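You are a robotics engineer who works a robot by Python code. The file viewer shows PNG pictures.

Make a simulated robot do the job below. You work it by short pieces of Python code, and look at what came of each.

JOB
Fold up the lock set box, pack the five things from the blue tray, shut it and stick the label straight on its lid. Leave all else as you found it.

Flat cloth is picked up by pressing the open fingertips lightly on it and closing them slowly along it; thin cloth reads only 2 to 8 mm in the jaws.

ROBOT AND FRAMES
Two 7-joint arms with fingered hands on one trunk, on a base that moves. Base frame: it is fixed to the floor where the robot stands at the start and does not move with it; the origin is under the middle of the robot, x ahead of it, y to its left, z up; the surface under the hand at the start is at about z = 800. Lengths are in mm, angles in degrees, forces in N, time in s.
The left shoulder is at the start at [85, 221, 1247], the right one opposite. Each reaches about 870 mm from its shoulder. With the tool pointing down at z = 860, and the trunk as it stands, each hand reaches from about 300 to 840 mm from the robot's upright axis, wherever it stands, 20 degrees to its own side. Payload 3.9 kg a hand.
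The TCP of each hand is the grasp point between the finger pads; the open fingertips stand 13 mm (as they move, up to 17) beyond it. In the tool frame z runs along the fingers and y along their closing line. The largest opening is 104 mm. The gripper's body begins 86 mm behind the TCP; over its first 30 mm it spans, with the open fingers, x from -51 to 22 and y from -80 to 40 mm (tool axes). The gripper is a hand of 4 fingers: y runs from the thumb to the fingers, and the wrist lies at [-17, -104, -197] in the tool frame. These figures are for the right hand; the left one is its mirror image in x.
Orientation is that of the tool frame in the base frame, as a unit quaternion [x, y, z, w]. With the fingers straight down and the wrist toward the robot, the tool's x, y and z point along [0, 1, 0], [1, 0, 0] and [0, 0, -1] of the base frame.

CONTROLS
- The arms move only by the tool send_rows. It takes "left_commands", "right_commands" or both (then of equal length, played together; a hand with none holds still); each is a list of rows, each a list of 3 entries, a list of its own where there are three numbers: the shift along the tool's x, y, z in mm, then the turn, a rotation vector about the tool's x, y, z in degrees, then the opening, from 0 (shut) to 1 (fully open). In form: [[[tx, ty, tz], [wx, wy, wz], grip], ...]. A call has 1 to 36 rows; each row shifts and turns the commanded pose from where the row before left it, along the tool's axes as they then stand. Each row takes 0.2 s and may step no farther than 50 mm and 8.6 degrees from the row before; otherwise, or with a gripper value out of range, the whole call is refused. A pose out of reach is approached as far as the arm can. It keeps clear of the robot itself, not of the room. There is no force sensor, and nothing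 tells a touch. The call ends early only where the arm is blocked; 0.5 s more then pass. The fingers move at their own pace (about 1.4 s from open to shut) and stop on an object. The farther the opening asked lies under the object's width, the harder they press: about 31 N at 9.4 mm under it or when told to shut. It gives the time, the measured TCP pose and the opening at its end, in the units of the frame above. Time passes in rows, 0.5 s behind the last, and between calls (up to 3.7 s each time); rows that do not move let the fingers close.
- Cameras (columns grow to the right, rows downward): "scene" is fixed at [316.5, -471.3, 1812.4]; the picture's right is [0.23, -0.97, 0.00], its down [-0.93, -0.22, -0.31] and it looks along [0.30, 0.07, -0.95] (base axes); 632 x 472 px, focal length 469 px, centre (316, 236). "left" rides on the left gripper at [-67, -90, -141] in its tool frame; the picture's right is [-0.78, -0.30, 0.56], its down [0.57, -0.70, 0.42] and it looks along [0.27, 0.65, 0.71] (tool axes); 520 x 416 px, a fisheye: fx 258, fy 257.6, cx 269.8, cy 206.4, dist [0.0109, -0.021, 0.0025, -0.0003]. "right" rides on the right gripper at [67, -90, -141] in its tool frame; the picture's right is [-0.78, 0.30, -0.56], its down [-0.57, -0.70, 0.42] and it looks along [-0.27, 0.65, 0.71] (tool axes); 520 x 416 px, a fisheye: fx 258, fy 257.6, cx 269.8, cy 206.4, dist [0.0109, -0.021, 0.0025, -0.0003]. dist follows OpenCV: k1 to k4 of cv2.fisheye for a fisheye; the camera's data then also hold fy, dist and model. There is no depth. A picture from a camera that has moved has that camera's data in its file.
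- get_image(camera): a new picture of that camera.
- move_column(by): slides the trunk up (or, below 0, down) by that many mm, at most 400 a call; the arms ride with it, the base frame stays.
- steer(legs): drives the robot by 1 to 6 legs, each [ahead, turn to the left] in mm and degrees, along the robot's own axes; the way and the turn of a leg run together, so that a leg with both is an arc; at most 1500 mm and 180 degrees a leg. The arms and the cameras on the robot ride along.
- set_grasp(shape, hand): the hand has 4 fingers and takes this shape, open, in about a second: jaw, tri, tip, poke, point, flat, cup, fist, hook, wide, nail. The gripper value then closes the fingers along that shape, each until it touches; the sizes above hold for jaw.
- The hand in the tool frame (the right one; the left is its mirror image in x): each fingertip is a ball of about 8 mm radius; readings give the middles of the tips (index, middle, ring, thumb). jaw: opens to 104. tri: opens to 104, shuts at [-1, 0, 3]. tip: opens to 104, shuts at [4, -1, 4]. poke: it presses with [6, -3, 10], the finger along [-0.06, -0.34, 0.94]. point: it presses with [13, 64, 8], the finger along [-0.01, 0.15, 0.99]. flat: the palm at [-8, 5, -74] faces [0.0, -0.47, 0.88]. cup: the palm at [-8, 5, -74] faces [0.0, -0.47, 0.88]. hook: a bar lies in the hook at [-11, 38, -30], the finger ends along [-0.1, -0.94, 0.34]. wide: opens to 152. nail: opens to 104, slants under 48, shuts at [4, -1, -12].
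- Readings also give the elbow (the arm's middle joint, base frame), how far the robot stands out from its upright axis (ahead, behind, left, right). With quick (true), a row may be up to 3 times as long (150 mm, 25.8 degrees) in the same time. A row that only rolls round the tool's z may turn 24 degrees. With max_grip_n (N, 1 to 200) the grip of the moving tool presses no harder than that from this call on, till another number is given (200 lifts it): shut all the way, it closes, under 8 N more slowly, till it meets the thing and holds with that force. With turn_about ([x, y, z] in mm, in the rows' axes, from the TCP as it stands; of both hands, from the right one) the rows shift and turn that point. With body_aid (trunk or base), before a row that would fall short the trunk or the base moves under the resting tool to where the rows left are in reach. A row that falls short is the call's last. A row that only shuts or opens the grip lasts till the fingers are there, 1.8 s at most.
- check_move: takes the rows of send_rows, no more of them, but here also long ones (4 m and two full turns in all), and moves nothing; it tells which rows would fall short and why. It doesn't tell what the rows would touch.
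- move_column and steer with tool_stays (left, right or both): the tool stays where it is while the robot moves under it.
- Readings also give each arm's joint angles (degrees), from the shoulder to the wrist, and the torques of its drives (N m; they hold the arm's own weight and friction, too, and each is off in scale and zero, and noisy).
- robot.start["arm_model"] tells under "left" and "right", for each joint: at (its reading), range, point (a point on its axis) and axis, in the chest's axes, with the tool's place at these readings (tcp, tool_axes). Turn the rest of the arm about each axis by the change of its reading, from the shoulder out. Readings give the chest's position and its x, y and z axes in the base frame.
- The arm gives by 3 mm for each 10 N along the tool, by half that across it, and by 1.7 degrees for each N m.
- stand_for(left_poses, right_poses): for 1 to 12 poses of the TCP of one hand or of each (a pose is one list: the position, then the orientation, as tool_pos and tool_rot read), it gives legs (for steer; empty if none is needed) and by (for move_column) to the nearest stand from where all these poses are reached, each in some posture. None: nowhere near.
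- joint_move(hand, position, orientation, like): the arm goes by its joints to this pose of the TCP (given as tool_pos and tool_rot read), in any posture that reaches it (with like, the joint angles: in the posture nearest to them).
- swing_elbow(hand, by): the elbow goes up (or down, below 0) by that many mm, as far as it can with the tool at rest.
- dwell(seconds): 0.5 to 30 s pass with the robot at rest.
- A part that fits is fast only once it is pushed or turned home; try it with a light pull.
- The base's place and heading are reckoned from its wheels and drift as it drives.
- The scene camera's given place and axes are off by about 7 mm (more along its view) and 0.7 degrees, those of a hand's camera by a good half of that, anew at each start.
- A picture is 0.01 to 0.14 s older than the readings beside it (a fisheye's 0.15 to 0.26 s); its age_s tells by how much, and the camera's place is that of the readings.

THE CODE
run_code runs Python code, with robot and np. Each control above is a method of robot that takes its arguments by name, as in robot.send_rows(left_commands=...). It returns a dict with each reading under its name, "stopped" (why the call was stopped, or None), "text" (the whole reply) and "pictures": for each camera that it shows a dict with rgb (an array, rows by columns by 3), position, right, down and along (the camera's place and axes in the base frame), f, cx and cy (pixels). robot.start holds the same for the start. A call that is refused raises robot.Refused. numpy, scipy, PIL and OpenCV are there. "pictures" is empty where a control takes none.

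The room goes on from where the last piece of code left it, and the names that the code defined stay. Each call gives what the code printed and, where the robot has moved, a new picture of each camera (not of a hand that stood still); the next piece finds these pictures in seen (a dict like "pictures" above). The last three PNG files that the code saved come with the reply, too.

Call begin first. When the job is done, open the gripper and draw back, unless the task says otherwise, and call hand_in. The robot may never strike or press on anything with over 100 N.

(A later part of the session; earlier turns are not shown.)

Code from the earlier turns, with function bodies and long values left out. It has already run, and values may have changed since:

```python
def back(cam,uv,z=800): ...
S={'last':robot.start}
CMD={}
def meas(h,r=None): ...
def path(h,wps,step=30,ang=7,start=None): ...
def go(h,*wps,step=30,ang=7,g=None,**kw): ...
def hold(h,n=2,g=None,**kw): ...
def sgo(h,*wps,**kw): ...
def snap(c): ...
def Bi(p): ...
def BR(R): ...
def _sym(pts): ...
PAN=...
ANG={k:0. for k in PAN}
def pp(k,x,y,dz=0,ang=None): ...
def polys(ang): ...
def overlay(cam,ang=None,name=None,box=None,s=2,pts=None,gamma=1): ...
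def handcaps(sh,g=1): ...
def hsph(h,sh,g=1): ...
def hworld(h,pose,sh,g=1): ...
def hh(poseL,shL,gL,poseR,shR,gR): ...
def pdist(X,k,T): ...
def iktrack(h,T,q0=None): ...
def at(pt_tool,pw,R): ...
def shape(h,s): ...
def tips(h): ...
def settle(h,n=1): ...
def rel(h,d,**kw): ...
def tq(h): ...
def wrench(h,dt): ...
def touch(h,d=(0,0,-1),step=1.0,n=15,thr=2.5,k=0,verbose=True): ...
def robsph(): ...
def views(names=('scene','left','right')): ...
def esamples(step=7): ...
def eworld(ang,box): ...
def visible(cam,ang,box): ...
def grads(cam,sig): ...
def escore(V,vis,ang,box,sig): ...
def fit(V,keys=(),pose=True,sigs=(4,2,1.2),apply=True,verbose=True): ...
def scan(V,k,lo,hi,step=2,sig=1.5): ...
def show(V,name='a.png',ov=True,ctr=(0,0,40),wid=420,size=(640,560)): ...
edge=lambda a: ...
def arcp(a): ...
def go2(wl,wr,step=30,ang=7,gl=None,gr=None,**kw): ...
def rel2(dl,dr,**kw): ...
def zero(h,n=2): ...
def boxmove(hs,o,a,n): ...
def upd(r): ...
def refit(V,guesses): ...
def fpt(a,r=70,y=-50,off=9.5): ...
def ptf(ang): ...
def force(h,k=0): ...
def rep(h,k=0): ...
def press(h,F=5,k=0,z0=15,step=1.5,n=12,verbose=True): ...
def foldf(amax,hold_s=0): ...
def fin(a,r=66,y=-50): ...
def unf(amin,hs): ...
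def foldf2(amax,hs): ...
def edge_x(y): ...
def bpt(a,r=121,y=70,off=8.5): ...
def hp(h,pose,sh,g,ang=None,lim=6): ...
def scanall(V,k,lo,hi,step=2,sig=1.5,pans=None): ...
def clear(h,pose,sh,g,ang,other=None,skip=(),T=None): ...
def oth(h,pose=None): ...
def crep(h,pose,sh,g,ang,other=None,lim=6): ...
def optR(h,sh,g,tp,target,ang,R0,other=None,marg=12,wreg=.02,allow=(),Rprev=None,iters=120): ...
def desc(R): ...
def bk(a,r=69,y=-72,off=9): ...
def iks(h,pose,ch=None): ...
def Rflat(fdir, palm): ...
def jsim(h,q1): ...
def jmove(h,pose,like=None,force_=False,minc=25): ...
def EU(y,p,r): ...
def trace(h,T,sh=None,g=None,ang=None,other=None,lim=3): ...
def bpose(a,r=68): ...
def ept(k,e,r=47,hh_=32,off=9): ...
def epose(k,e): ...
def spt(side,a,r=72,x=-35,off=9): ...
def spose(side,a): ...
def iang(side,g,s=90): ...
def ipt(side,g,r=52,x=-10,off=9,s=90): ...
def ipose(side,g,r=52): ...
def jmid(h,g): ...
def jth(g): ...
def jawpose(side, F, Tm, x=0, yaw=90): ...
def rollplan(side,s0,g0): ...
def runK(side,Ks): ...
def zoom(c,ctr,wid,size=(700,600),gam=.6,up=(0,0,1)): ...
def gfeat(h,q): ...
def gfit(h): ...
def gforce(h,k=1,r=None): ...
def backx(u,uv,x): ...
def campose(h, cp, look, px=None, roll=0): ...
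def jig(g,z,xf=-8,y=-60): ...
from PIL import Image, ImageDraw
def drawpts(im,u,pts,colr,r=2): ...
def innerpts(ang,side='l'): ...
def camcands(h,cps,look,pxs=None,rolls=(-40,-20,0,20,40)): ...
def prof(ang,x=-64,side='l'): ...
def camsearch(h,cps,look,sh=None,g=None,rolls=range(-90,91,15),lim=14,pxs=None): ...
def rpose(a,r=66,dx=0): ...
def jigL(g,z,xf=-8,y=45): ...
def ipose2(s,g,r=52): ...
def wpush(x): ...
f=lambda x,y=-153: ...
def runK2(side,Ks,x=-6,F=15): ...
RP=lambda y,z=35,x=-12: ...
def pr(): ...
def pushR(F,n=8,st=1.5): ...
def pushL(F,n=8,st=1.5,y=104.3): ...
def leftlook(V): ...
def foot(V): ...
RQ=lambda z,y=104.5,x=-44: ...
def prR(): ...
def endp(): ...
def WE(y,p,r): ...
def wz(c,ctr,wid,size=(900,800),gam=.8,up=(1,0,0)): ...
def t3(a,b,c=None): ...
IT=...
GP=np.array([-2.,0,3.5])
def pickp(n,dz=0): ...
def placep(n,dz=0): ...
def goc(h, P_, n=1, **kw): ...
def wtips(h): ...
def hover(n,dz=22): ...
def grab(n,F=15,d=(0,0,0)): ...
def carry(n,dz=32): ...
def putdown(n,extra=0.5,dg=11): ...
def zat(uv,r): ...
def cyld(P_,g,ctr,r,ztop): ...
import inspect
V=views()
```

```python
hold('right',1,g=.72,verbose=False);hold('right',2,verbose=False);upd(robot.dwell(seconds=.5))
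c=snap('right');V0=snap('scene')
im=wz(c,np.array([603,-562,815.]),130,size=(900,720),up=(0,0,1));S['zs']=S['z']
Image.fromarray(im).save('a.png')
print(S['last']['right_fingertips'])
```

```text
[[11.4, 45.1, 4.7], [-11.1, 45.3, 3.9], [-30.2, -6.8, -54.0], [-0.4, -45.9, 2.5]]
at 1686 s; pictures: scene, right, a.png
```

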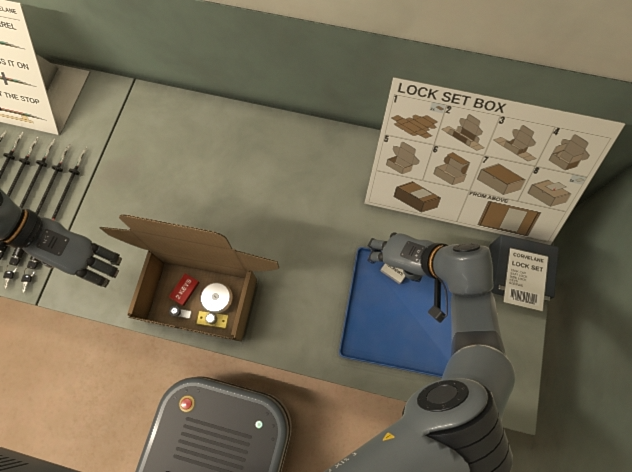

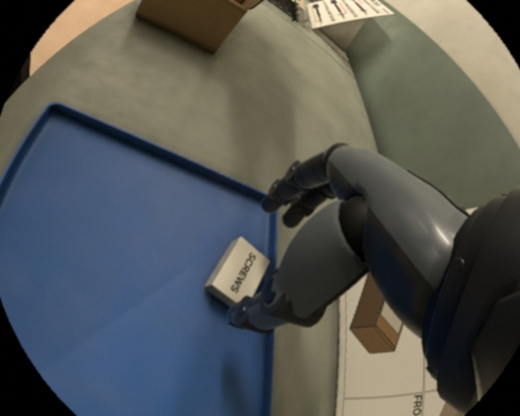

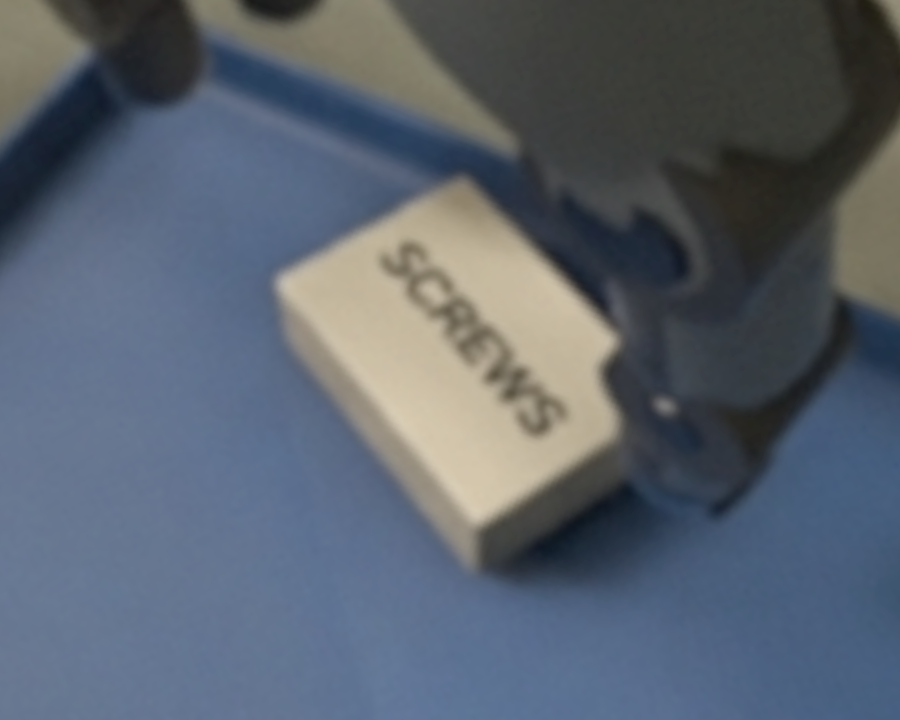

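```python
u=S['zs']
bot=back(u,(476,572),803);print(bot)
for z in (815,817,819,821):
    P=np.array([back(u,q,z) for q in ((276,280),(462,174),(478,530))])
    print(z,P.round(1).tolist(),((P[1]+P[2])/2).round(1),np.linalg.norm(P[1]-P[0]).round(1),np.linalg.norm(P[2]-P[0]).round(1),np.degrees(np.arctan2(*(P[0]-P[2])[1::-1])).round(1),np.degrees(np.arctan2(*(P[1]-P[0])[1::-1])).round(1))
im=wz(V0,np.array([603,-562,815.]),130,size=(900,720),up=(1,0,0));Image.fromarray(im).save('a.png');S['zs2']=S['z']
print(GP)
```

```text
[ 581.15 -579.65  803.  ]
815 [[601.7, -532.2, 815.0], [634.1, -545.2, 815.0], [581.6, -579.5, 815.0]] [ 607.9 -562.3  815. ] 34.9 51.4 67.0 -21.8
817 [[600.6, -533.3, 817.0], [632.6, -546.1, 817.0], [580.7, -580.0, 817.0]] [ 606.7 -563.   817. ] 34.5 50.8 67.0 -21.8
819 [[599.4, -534.3, 819.0], [631.1, -547.0, 819.0], [579.8, -580.5, 819.0]] [ 605.5 -563.7  819. ] 34.1 50.2 67.0 -21.8
821 [[598.3, -535.3, 821.0], [629.6, -547.9, 821.0], [578.9, -581.0, 821.0]] [ 604.3 -564.4  821. ] 33.7 49.6 67.0 -21.8
[-2.   0.   3.5]
at 1686 s; pictures: a.png
```

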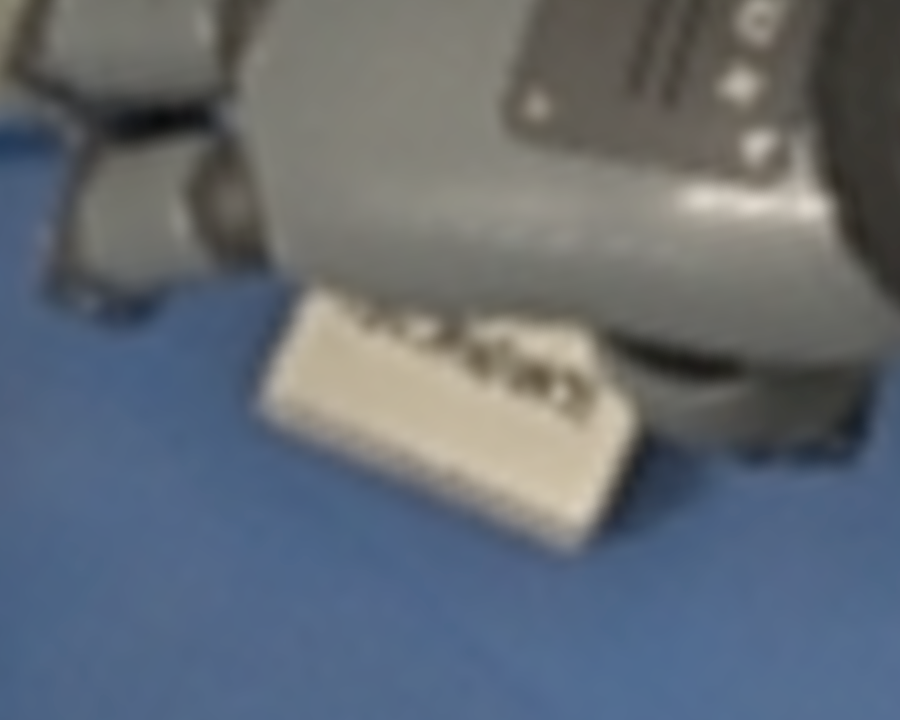

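```python
for q,z in (((250,95),803),((400,170),803),((215,45),815),((480,160),815),((870,320),815),((870,345),803)):
    print(q,back(u,q,z).round(1))
IT['screws'].update(p=(607,-563),z=812.3,yaw=-23,w=34.5,g=.5,roll=-3,top=816.5,dz=14.2,dst=(15,35),pyaw=72)
P_=pickp('screws');print(iks('right',P_))
for t in ([11,34,4],[-11,34,4],[0,-34,3]): print((P_[0]+P_[1].apply(t)).round(1))
print(crep('right',placep('screws'),'tri',.42,ANG))
```

```text
(250, 95) [ 639.2 -498.6  803. ]
(400, 170) [ 638.4 -530.5  803. ]
(215, 45) [ 636.8 -494.8  815. ]
(480, 160) [ 638.1 -546.1  815. ]
(870, 320) [ 641.3 -611.   815. ]
(870, 345) [ 646.3 -612.   803. ]
[(63, [11, 42, -36, 81, 6, -49, 63], [182.0, -582.0, 1118.0]), (63, [13, 46, -42, 81, 8, -48, 69], [190.0, -596.0, 1134.0]), (62, [14, 48, -44, 82, 9, -48, 71], [193.0, -601.0, 1139.0]), (62, [10, 39, -32, 81, 5, -50, 60], [178.0, -573.0, 1111.0]), (52, [45, 63, -95, 84, 14, -39, 108], [272.0, -632.0, 1246.0]), (45, [6, 22, -13, 79, -3, -52, 41], [167.0, -504.0, 1070.0]), (22, [61, 61, -102, 74, -142, 33, -88], [320.0, -610.0, 1288.0])]
[ 643.4 -564.4  811.1]
[ 634.8 -584.6  812.3]
[ 576.5 -547.9  812.7]
['palm-lid:3']
at 1686 s; pictures: none, as the robot has not moved
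```

```python
IT['screws'].update(p=(607,-563),z=812.0,yaw=67,w=50.5,g=.68,roll=-3,top=816.5,dz=14.2,dst=(15,35),pyaw=80)
hold('right',1,g=.68,verbose=False)
sgo('right',pickp('screws',22),verbose=False)
print(goc('right',pickp('screws',20)));print(goc('right',pickp('screws',20)))
P_=pickp('screws',1);go('right',(P_[0]+S['off'],P_[1]),step=6,verbose=False);hold('right',1,verbose=False)
print('err',(meas('right')[0]-pickp('screws')[0]).round(1),wtips('right')[[0,1,3]].round(1).tolist())
c=snap('right');Image.fromarray(wz(c,np.array([607,-563,815.]),130,size=(900,720),up=(0,0,1))).save('a.png')
```

```text
[ 0.7 -1.7  0. ]
[ 1.3  0.7 -0.5]
err [1.9 1.3 8.7] [[613.5, -516.6, 820.2], [633.3, -527.2, 822.3], [590.0, -601.8, 820.1]]
at 1692 s; pictures: scene, right, a.png
```

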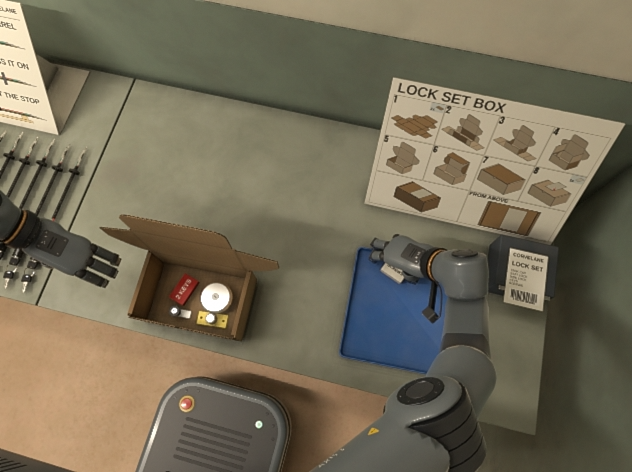

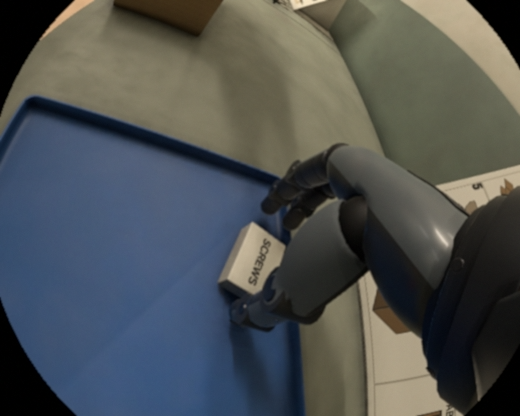

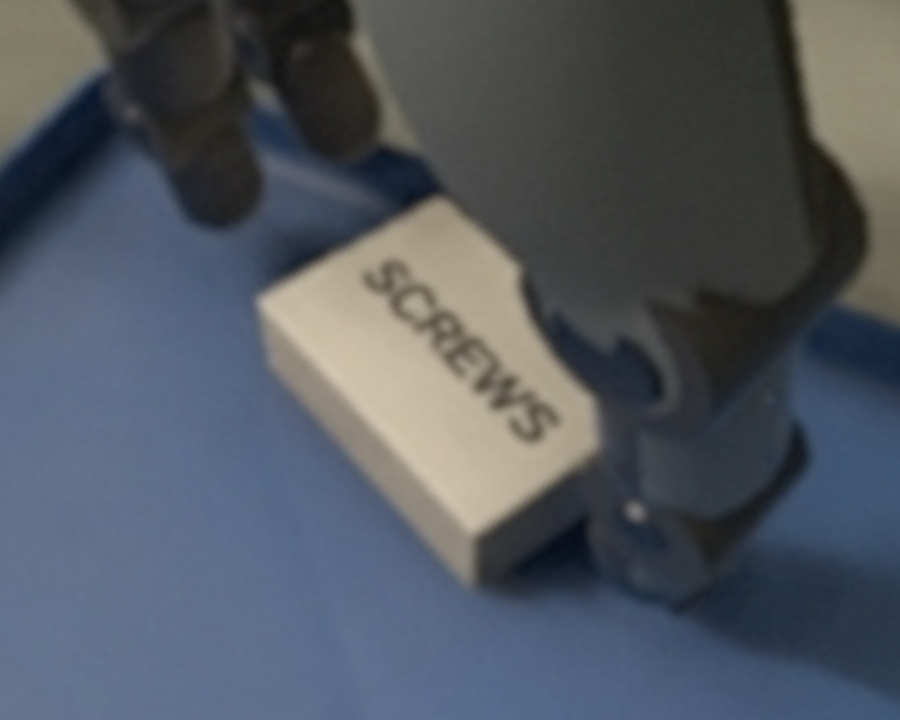

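```python
print('F',gforce('right',1) if False else '')
IT['screws'].update(p=(603.5,-564),yaw=70,g=.64)
go('right',pickp('screws',16),step=6,verbose=False);hold('right',1,verbose=False)
print((meas('right')[0]-pickp('screws',16)[0]).round(1))
hold('right',1,g=.66,verbose=False)
for dz in (8,3):
    go('right',pickp('screws',dz),step=6,verbose=False);hold('right',1,verbose=False)
    print(dz,'err',(meas('right')[0]-pickp('screws',dz)[0]).round(1),wtips('right')[[0,1,3]].round(1).tolist())
c=snap('right');Image.fromarray(wz(c,np.array([607,-563,815.]),130,size=(900,720),up=(0,0,1))).save('a.png')
```

```text
F 
[ 2.8 -3.9 -3. ]
8 err [ 1.9 -1.6 -3.9] [[607.6, -522.9, 815.1], [628.5, -529.4, 816.3], [588.4, -605.6, 816.7]]
3 err [ 3.1 -2.4 -1.8] [[609.6, -522.8, 813.0], [629.7, -530.3, 813.7], [589.5, -606.5, 814.6]]
at 1696 s; pictures: scene, right, a.png
```

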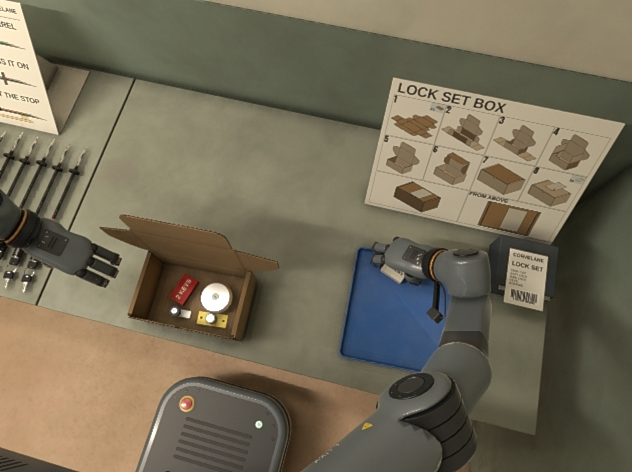

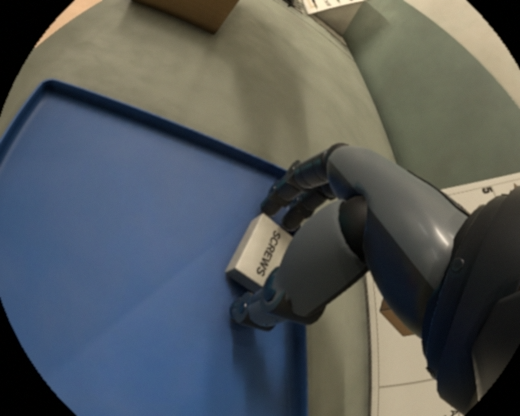

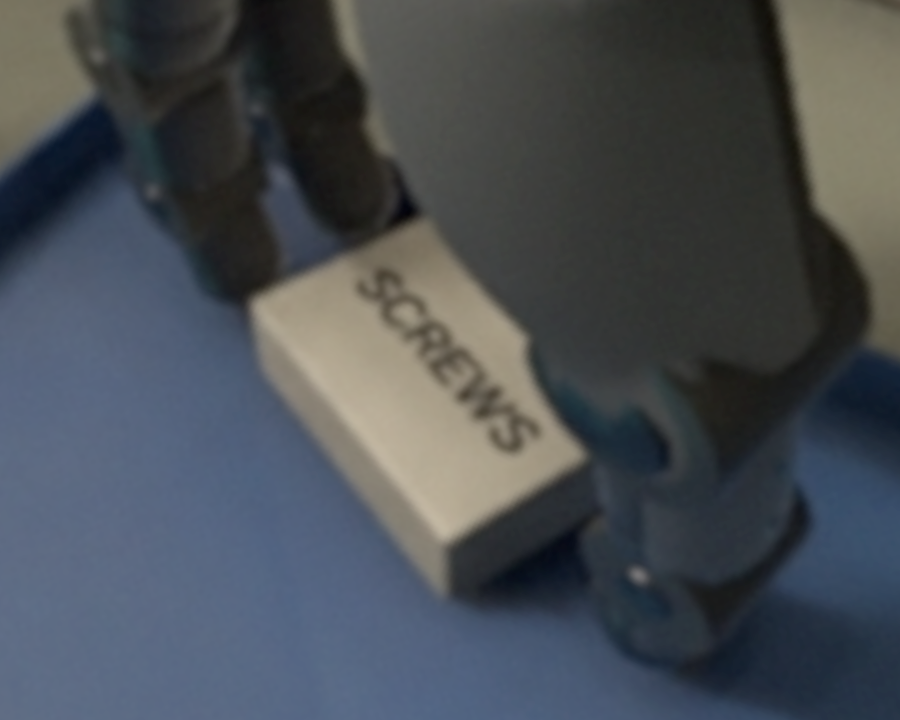

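```python
rel('right',[0,1,-1.5],verbose=False)
for g in (.56,.50,.44,.36):
    hold('right',1,g=g,max_grip_n=14,verbose=False);hold('right',1,verbose=False)
    print(g,S['last']['right_fingertips'],wtips('right')[[0,1,3],2].round(1))
c=snap('right');Image.fromarray(wz(c,np.array([607,-563,815.]),130,size=(900,720),up=(0,0,1))).save('a.png')
```

```text
0.56 [[9.9, 32.9, 3.6], [-10.8, 31.3, 4.0], [-31.0, -7.0, -59.3], [0.0, -31.3, 2.7]] [813.6 814.2 814.6]
0.5 [[9.4, 33.5, 4.0], [-11.5, 33.0, 4.7], [-31.0, -7.0, -59.3], [1.1, -32.2, 2.7]] [812.9 813.3 814.4]
0.44 [[10.1, 32.4, 3.4], [-11.1, 32.1, 4.1], [-30.4, -6.3, -60.4], [-0.2, -29.2, 2.1]] [813.7 814.2 815.2]
0.36 [[11.1, 32.2, 4.3], [-11.9, 31.1, 3.9], [-30.0, -4.9, -63.2], [-0.2, -29.2, 2.1]] [812.8 814.4 815.3]
at 1702 s; pictures: scene, right, a.png
```

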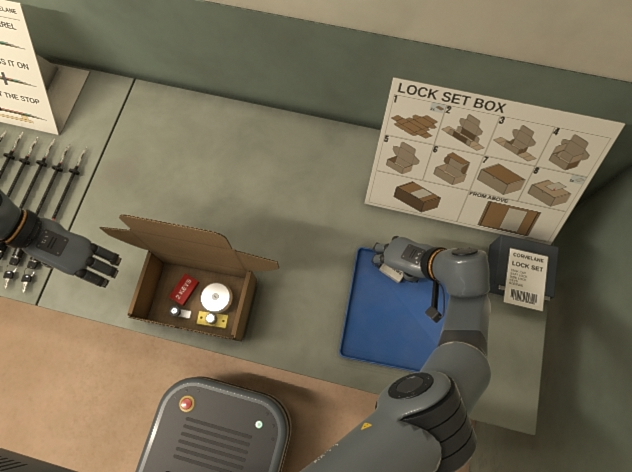

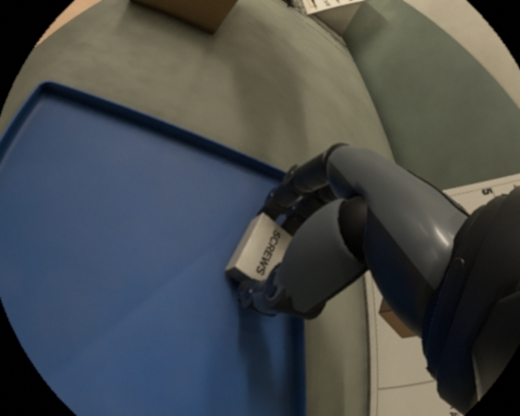

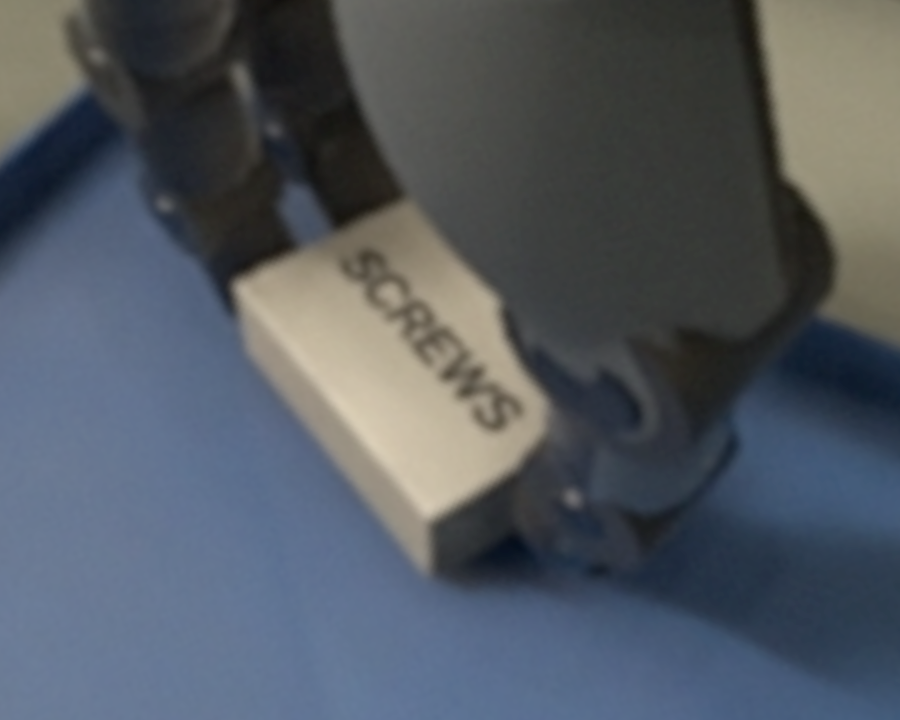

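```python
hold('right',1,g=.6,verbose=False);hold('right',1,verbose=False)
rel('right',[-1,0,-3],verbose=False);hold('right',1,verbose=False)
print(wtips('right')[[0,1,3]].round(1).tolist())
if wtips('right')[[0,1,3],2].mean()>812.6:
    rel('right',[0,0,-1.5],verbose=False);hold('right',1,verbose=False);print(wtips('right')[[0,1,3]].round(1).tolist())
for g in (.5,.38):
    hold('right',1,g=g,max_grip_n=14,verbose=False);hold('right',1,verbose=False)
    print(g,S['last']['right_fingertips'],wtips('right')[[0,1,3],2].round(1))
IT['screws']['zg']=meas('right')[0][2]
go('right',(CMD['right'][0]+[-6,0,12],CMD['right'][1]),step=4,verbose=False)
go('right',(CMD['right'][0]+[-10,0,25],CMD['right'][1]),step=9,verbose=False);hold('right',2,verbose=False)
print(S['last']['right_fingertips'])
c=snap('right');Image.fromarray(wz(c,meas('right')[0],150,size=(800,640),up=(0,0,1))).save('a.png')
```

```text
[[608.3, -524.0, 811.8], [626.2, -534.6, 813.2], [593.5, -590.6, 813.1]]
[[608.3, -524.3, 813.0], [626.2, -534.9, 814.4], [593.5, -590.9, 814.3]]
0.5 [[9.9, 37.7, 3.7], [-11.3, 33.8, 4.1], [-30.9, -7.5, -56.1], [0.2, -30.1, 2.9]] [812.1 812.9 813.3]
0.38 [[9.7, 34.5, 3.9], [-11.3, 33.8, 4.1], [-30.2, -6.9, -54.0], [-0.1, -30.9, 2.9]] [812.7 813.6 813.5]
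[[10.4, 32.5, 4.5], [-10.4, 31.9, 4.1], [-30.3, -4.8, -65.1], [-0.9, -29.0, 2.9]]
at 1711 s; pictures: scene, right, a.png
```

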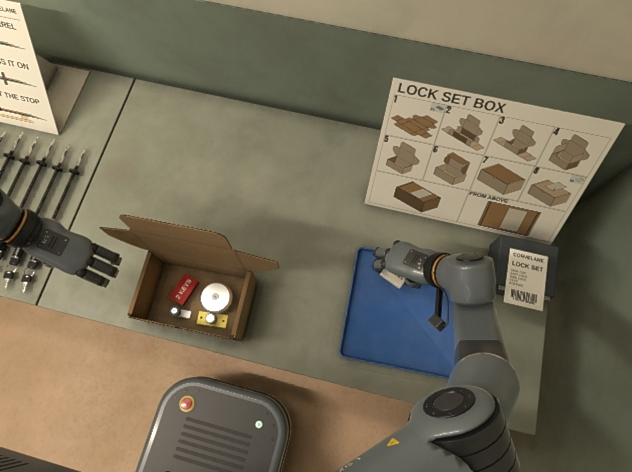

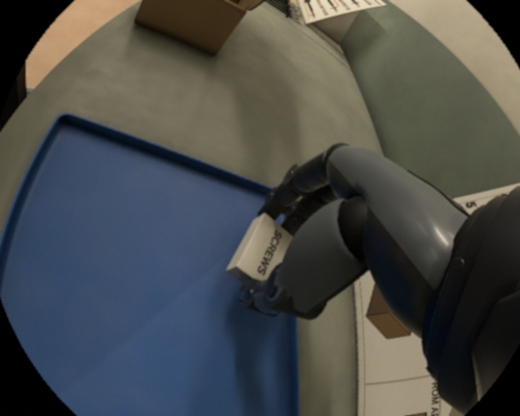

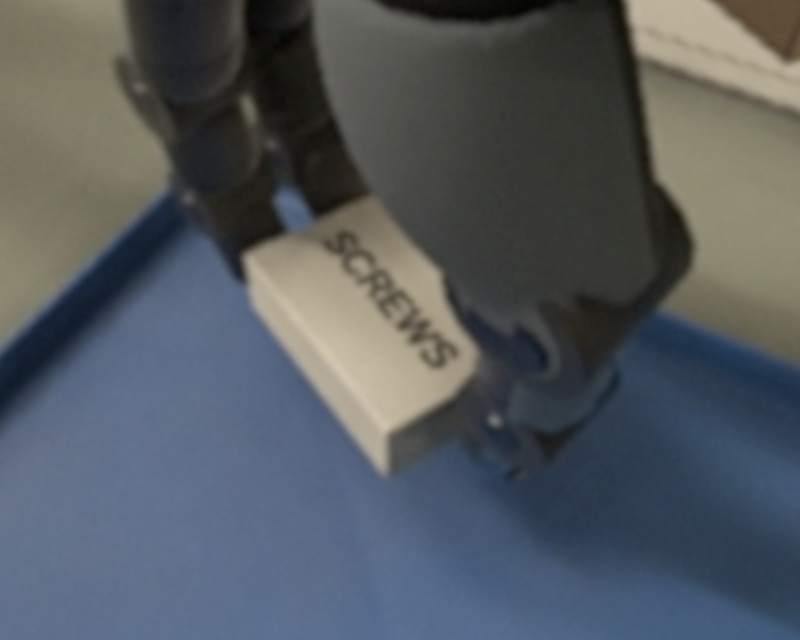

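```python
V=views();fit(V,keys=('b','f'),sigs=(2,1.2))
show(V,'b.png',ctr=(0,0,10),wid=280,ov=False)
n='screws'
IT[n].update(dst=(14,34),pyaw=76,roll=-5)
P1=placep(n,110)
up=(np.r_[CMD['right'][0][:2]-[30,0],935.],CMD['right'][1])
w=[up,(np.array([P1[0][0]-15,-420,940.]),P1[1]),(P1[0]+[-15,0,0],P1[1]),placep(n,60),placep(n,0)]
T=path('right',w);print(trace('right',T,g=.5),iktrack('right',T)[:3]);print(crep('right',placep(n),'tri',.58,ANG))
```

```text
fit [ 447.3 -171.4  800. ] 1.88 {'b': 88.9, 'f': 85.3} score 0.74
{'index-tray': (16, 0), 'middle-tray': (17, 0), 'thumb-tray': (18, 0)} (np.float64(0.0), 12, [76, 29, -127, 88, -35, -8, 113])
[]
at 1711 s; pictures: b.png
```

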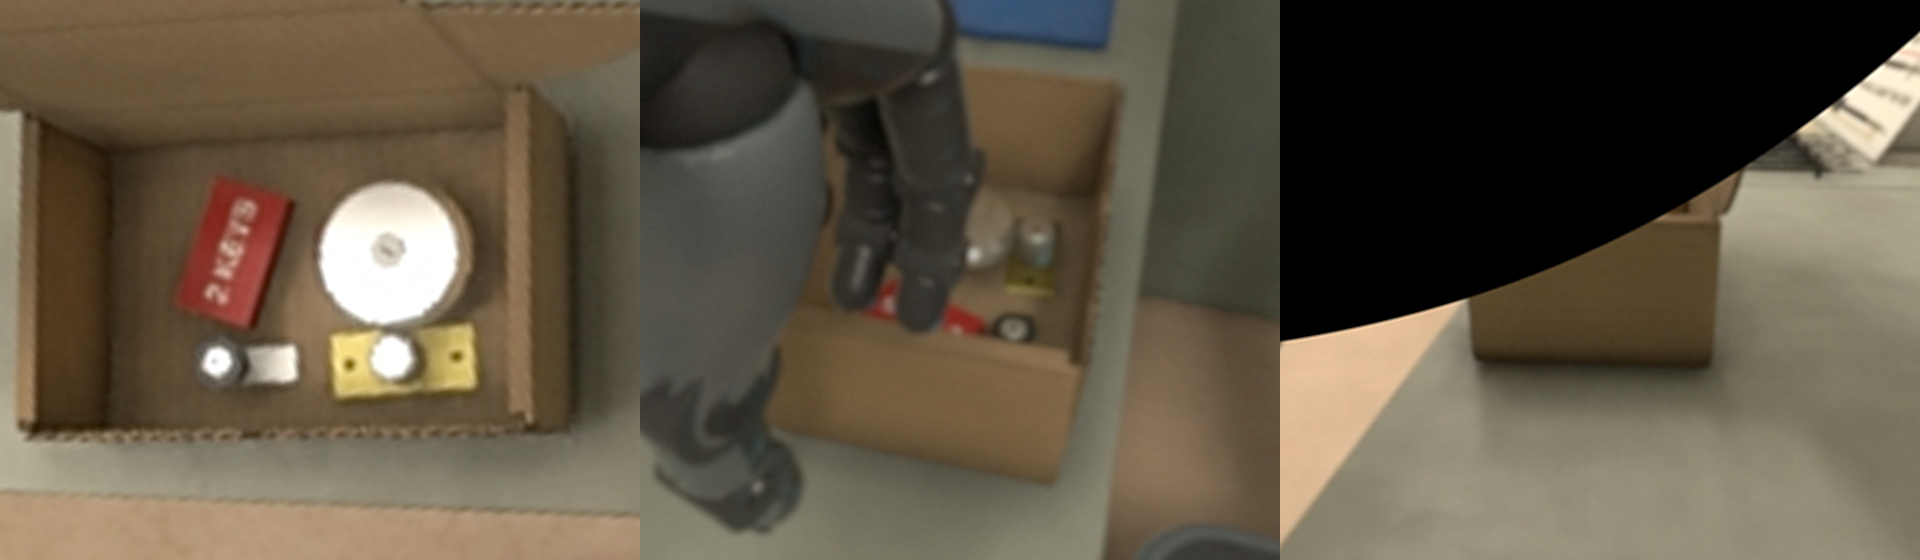

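```python
print(Bi(back(S['uscene'],(235,253),816.7)).round(1),Bi(back(S['uscene'],(390,250),828)).round(1))
for yw in (45,52,60,68):
  for rl in (-5,-9):
    IT[n].update(dst=(13,37),pyaw=yw,roll=rl);P_=placep(n)
    th_=Bi(P_[0]+P_[1].apply([0,-38,3]))
    print(yw,rl,crep('right',P_,'tri',.58,ANG),crep('right',placep(n,60),'tri',.58,ANG),th_.round(0),round(np.linalg.norm(th_[:2]-[13,-35])-34.5,1))
```

```text
[12.5 37.  16.7] [  9.3 -36.4  28. ]
45 -5 ['middle-b:5', 'palm-lid:2'] ['palm-lid:3', 'middle-lid:6'] [-15.  12.  26.] 20.0
45 -9 [] [] [-15.  12.  26.] 20.0
52 -5 ['palm-lid:3'] ['palm-lid:4'] [-12.   8.  26.] 15.5
52 -9 [] [] [-12.   8.  26.] 15.5
60 -5 ['palm-lid:4'] ['palm-lid:5'] [-8.  5. 26.] 10.7
60 -9 [] [] [-8.  5. 26.] 10.7
68 -5 ['palm-lid:5'] [] [-3.  3. 26.] 6.3
68 -9 [] [] [-3.  3. 26.] 6.4
at 1711 s; pictures: none, as the robot has not moved
```

```python
IT[n].update(dst=(12.5,36),pyaw=50,roll=-7)
P1=placep(n,110)
up=(np.r_[CMD['right'][0][:2]-[30,0],935.],CMD['right'][1])
w=[up,(np.array([P1[0][0]-15,-420,940.]),placep('red')[1]),(P1[0]+[-15,-60,0],placep('red')[1]),(P1[0]+[-12,0,0],P1[1]),placep(n,50),placep(n,32)]
T=path('right',w);print(trace('right',T,g=.5),iktrack('right',T)[:3])
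tr_=trace('right',T,g=.5)
if all(v[0]>2 for v in tr_.values()):
    sgo('right',*w,step=25,verbose=False);print('err',goc('right',placep(n,24)))
    print(S['last']['right_fingertips'])
    V=views();show(V,'a.png',ctr=(0,0,30),wid=300,ov=False)
```

```text
{'index-tray': (16, 0), 'middle-tray': (17, 0), 'thumb-tray': (18, 0)} (np.float64(0.0), 7, [77, 31, -125, 106, -1, -39, 98])
err [-0.4 -0.1 -0. ]
[[10.4, 32.5, 4.5], [-10.4, 31.9, 4.1], [-29.6, -4.2, -64.9], [-0.3, -29.0, 2.7]]
at 1719 s; pictures: scene, right, a.png
```

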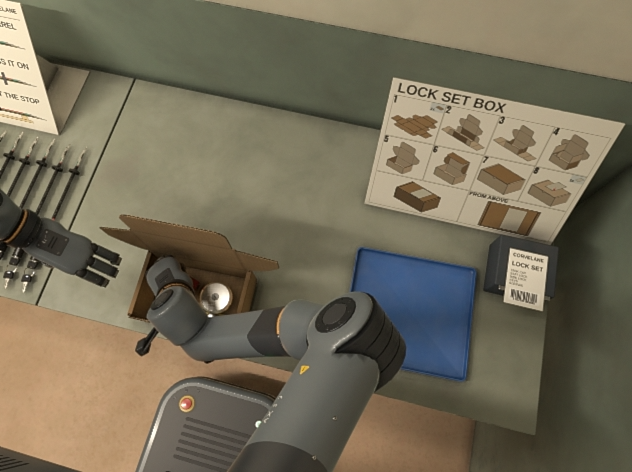

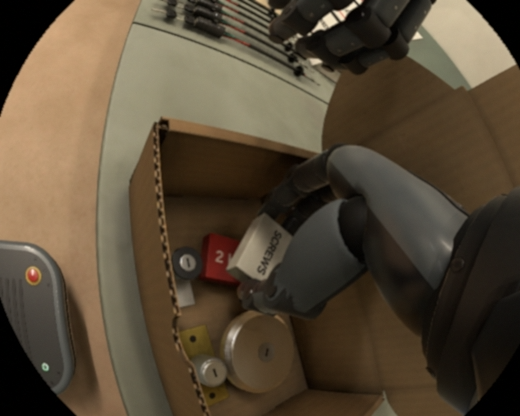

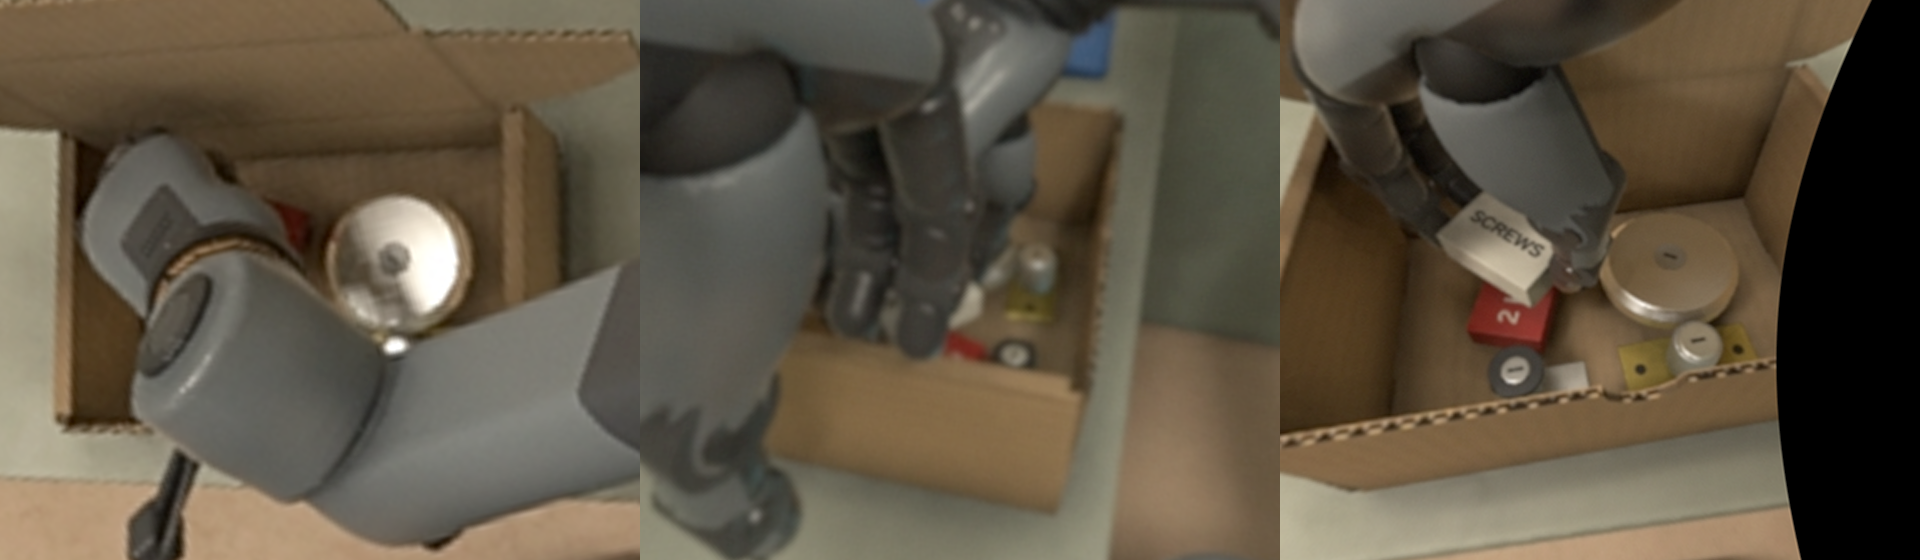

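```python
d=IT[n];P_=placep(n);zt=d['zg']-0.5+d['dz']+1.0;P_=(np.r_[P_[0][:2],zt],P_[1]);print(zt,placep(n)[0])
go('right',(P_[0]+S['off']+[0,0,5],P_[1]),step=8,verbose=False);zero('right',1)
for i in range(6):
    e=meas('right')[0][2]-zt;F_=force('right',0)[2]
    print(round(e,1),round(F_,1),end=' | ')
    if e<0 or F_>3.5: break
    rel('right',[0,0,-min(max(e,1),2)],verbose=False)
hold('right',1,g=.58,verbose=False);hold('right',1,verbose=False);print(S['last']['right_fingertips'])
go('right',(CMD['right'][0]+[0,0,30],CMD['right'][1]),step=10,verbose=False)
P1=placep(n,115)
w=[(P1[0]+[-12,0,0],P1[1]),(P1[0]+[-25,-60,0],placep('red')[1]),(np.array([P1[0][0]-25,-350,945.]),placep('red')[1])]
T=path('right',w);tr_=trace('right',T,g=.58);print(tr_,iktrack('right',T)[:3])
if all(v[0]>2 for v in tr_.values()): sgo('right',*w,step=25,verbose=False)
V=views();show(V,'a.png',ctr=(0,0,10),wid=280,ov=False)
```

```text
831.4000000000001 [ 456.71 -133.52  828.93]
4.9 0.0 | 3.3 0.9 | 0.7 1.9 | -0.1 0.9 | [[9.8, 38.1, 4.4], [-11.0, 38.0, 3.9], [-29.6, -7.2, -54.0], [-0.3, -38.4, 3.4]]
{} (np.float64(0.0), 14, [83, 81, -133, 128, 16, -3, 37])
at 1728 s; pictures: scene, right, a.png
```

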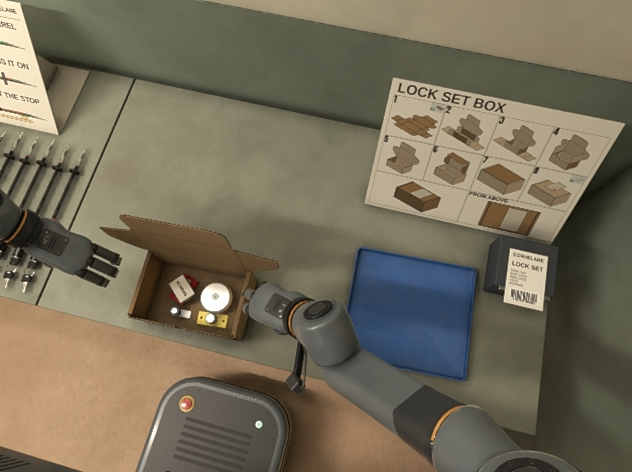

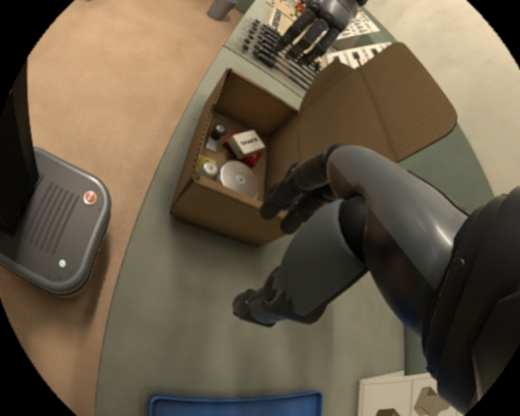

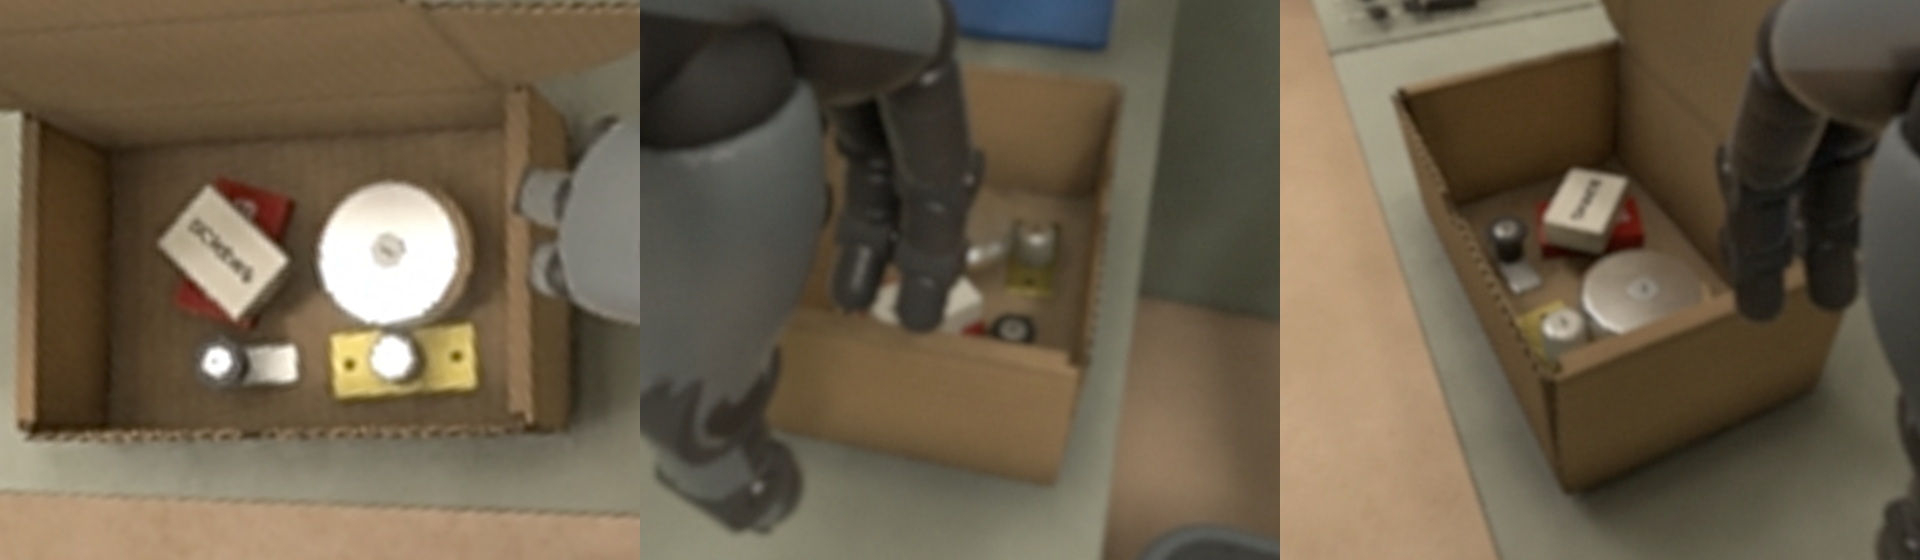

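```python
for k in ('base','f','b','lid','tuck','wl','wr','il','ebl'):
    v=PAN[k];print(k,[np.round(b,1).tolist() if not isinstance(b,(str,type(None))) else b for b in (v.values() if isinstance(v,dict) else v)])
c=snap('scene');I=Image.fromarray(c['rgb']).crop((360,70,632,250)).resize((1632,1080),Image.LANCZOS);I.save('a.png')
```

```text
base [None, None, None, [[-66.7, 108.3], [66.7, 108.3], [66.7, -108.3], [-66.7, -108.3]]]
f ['base', [-66.7, 0.0], [0, 1], [[-66.7, 104.5], [-148.5, 104.5], [-148.5, 10.0], [-139.0, 0.0], [-148.5, -10.0], [-148.5, -104.5], [-66.7, -104.5]]]
b ['base', [66.7, 0.0], [0, -1], [[66.7, 104.5], [149.0, 104.5], [149.0, -104.5], [66.7, -104.5]]]
lid ['b', [149, 0], [0, -1], [[149.0, 96.5], [278.0, 96.5], [278.0, -96.5], [149.0, -96.5]]]
tuck ['lid', [278, 0], [0, -1], [[278, 92], [340, 91], [352, 87], [356, 78], [356, -78], [352, -87], [340, -91], [278, -92]]]
wl ['lid', [0.0, 96.5], [1, 0], [[151.0, 96.5], [156.0, 117.0], [170.0, 141.0], [187.0, 157.0], [206.0, 171.0], [246.0, 171.0], [271.0, 96.5]]]
wr ['lid', [0.0, -96.5], [-1, 0], [[151.0, -96.5], [156.0, -117.0], [170.0, -141.0], [187.0, -157.0], [206.0, -171.0], [246.0, -171.0], [271.0, -96.5]]]
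il ['pl', [0.0, 199.5], [1, 0], [[-64.0, 199.5], [-61.0, 279.5], [61.0, 279.5], [64.0, 199.5]]]
ebl ['b', [0.0, 104.5], [1, 0], [[70.0, 104.5], [70.0, 167.0], [132.0, 167.0], [145.0, 143.0], [147.0, 104.5]]]
at 1728 s; pictures: a.png
```

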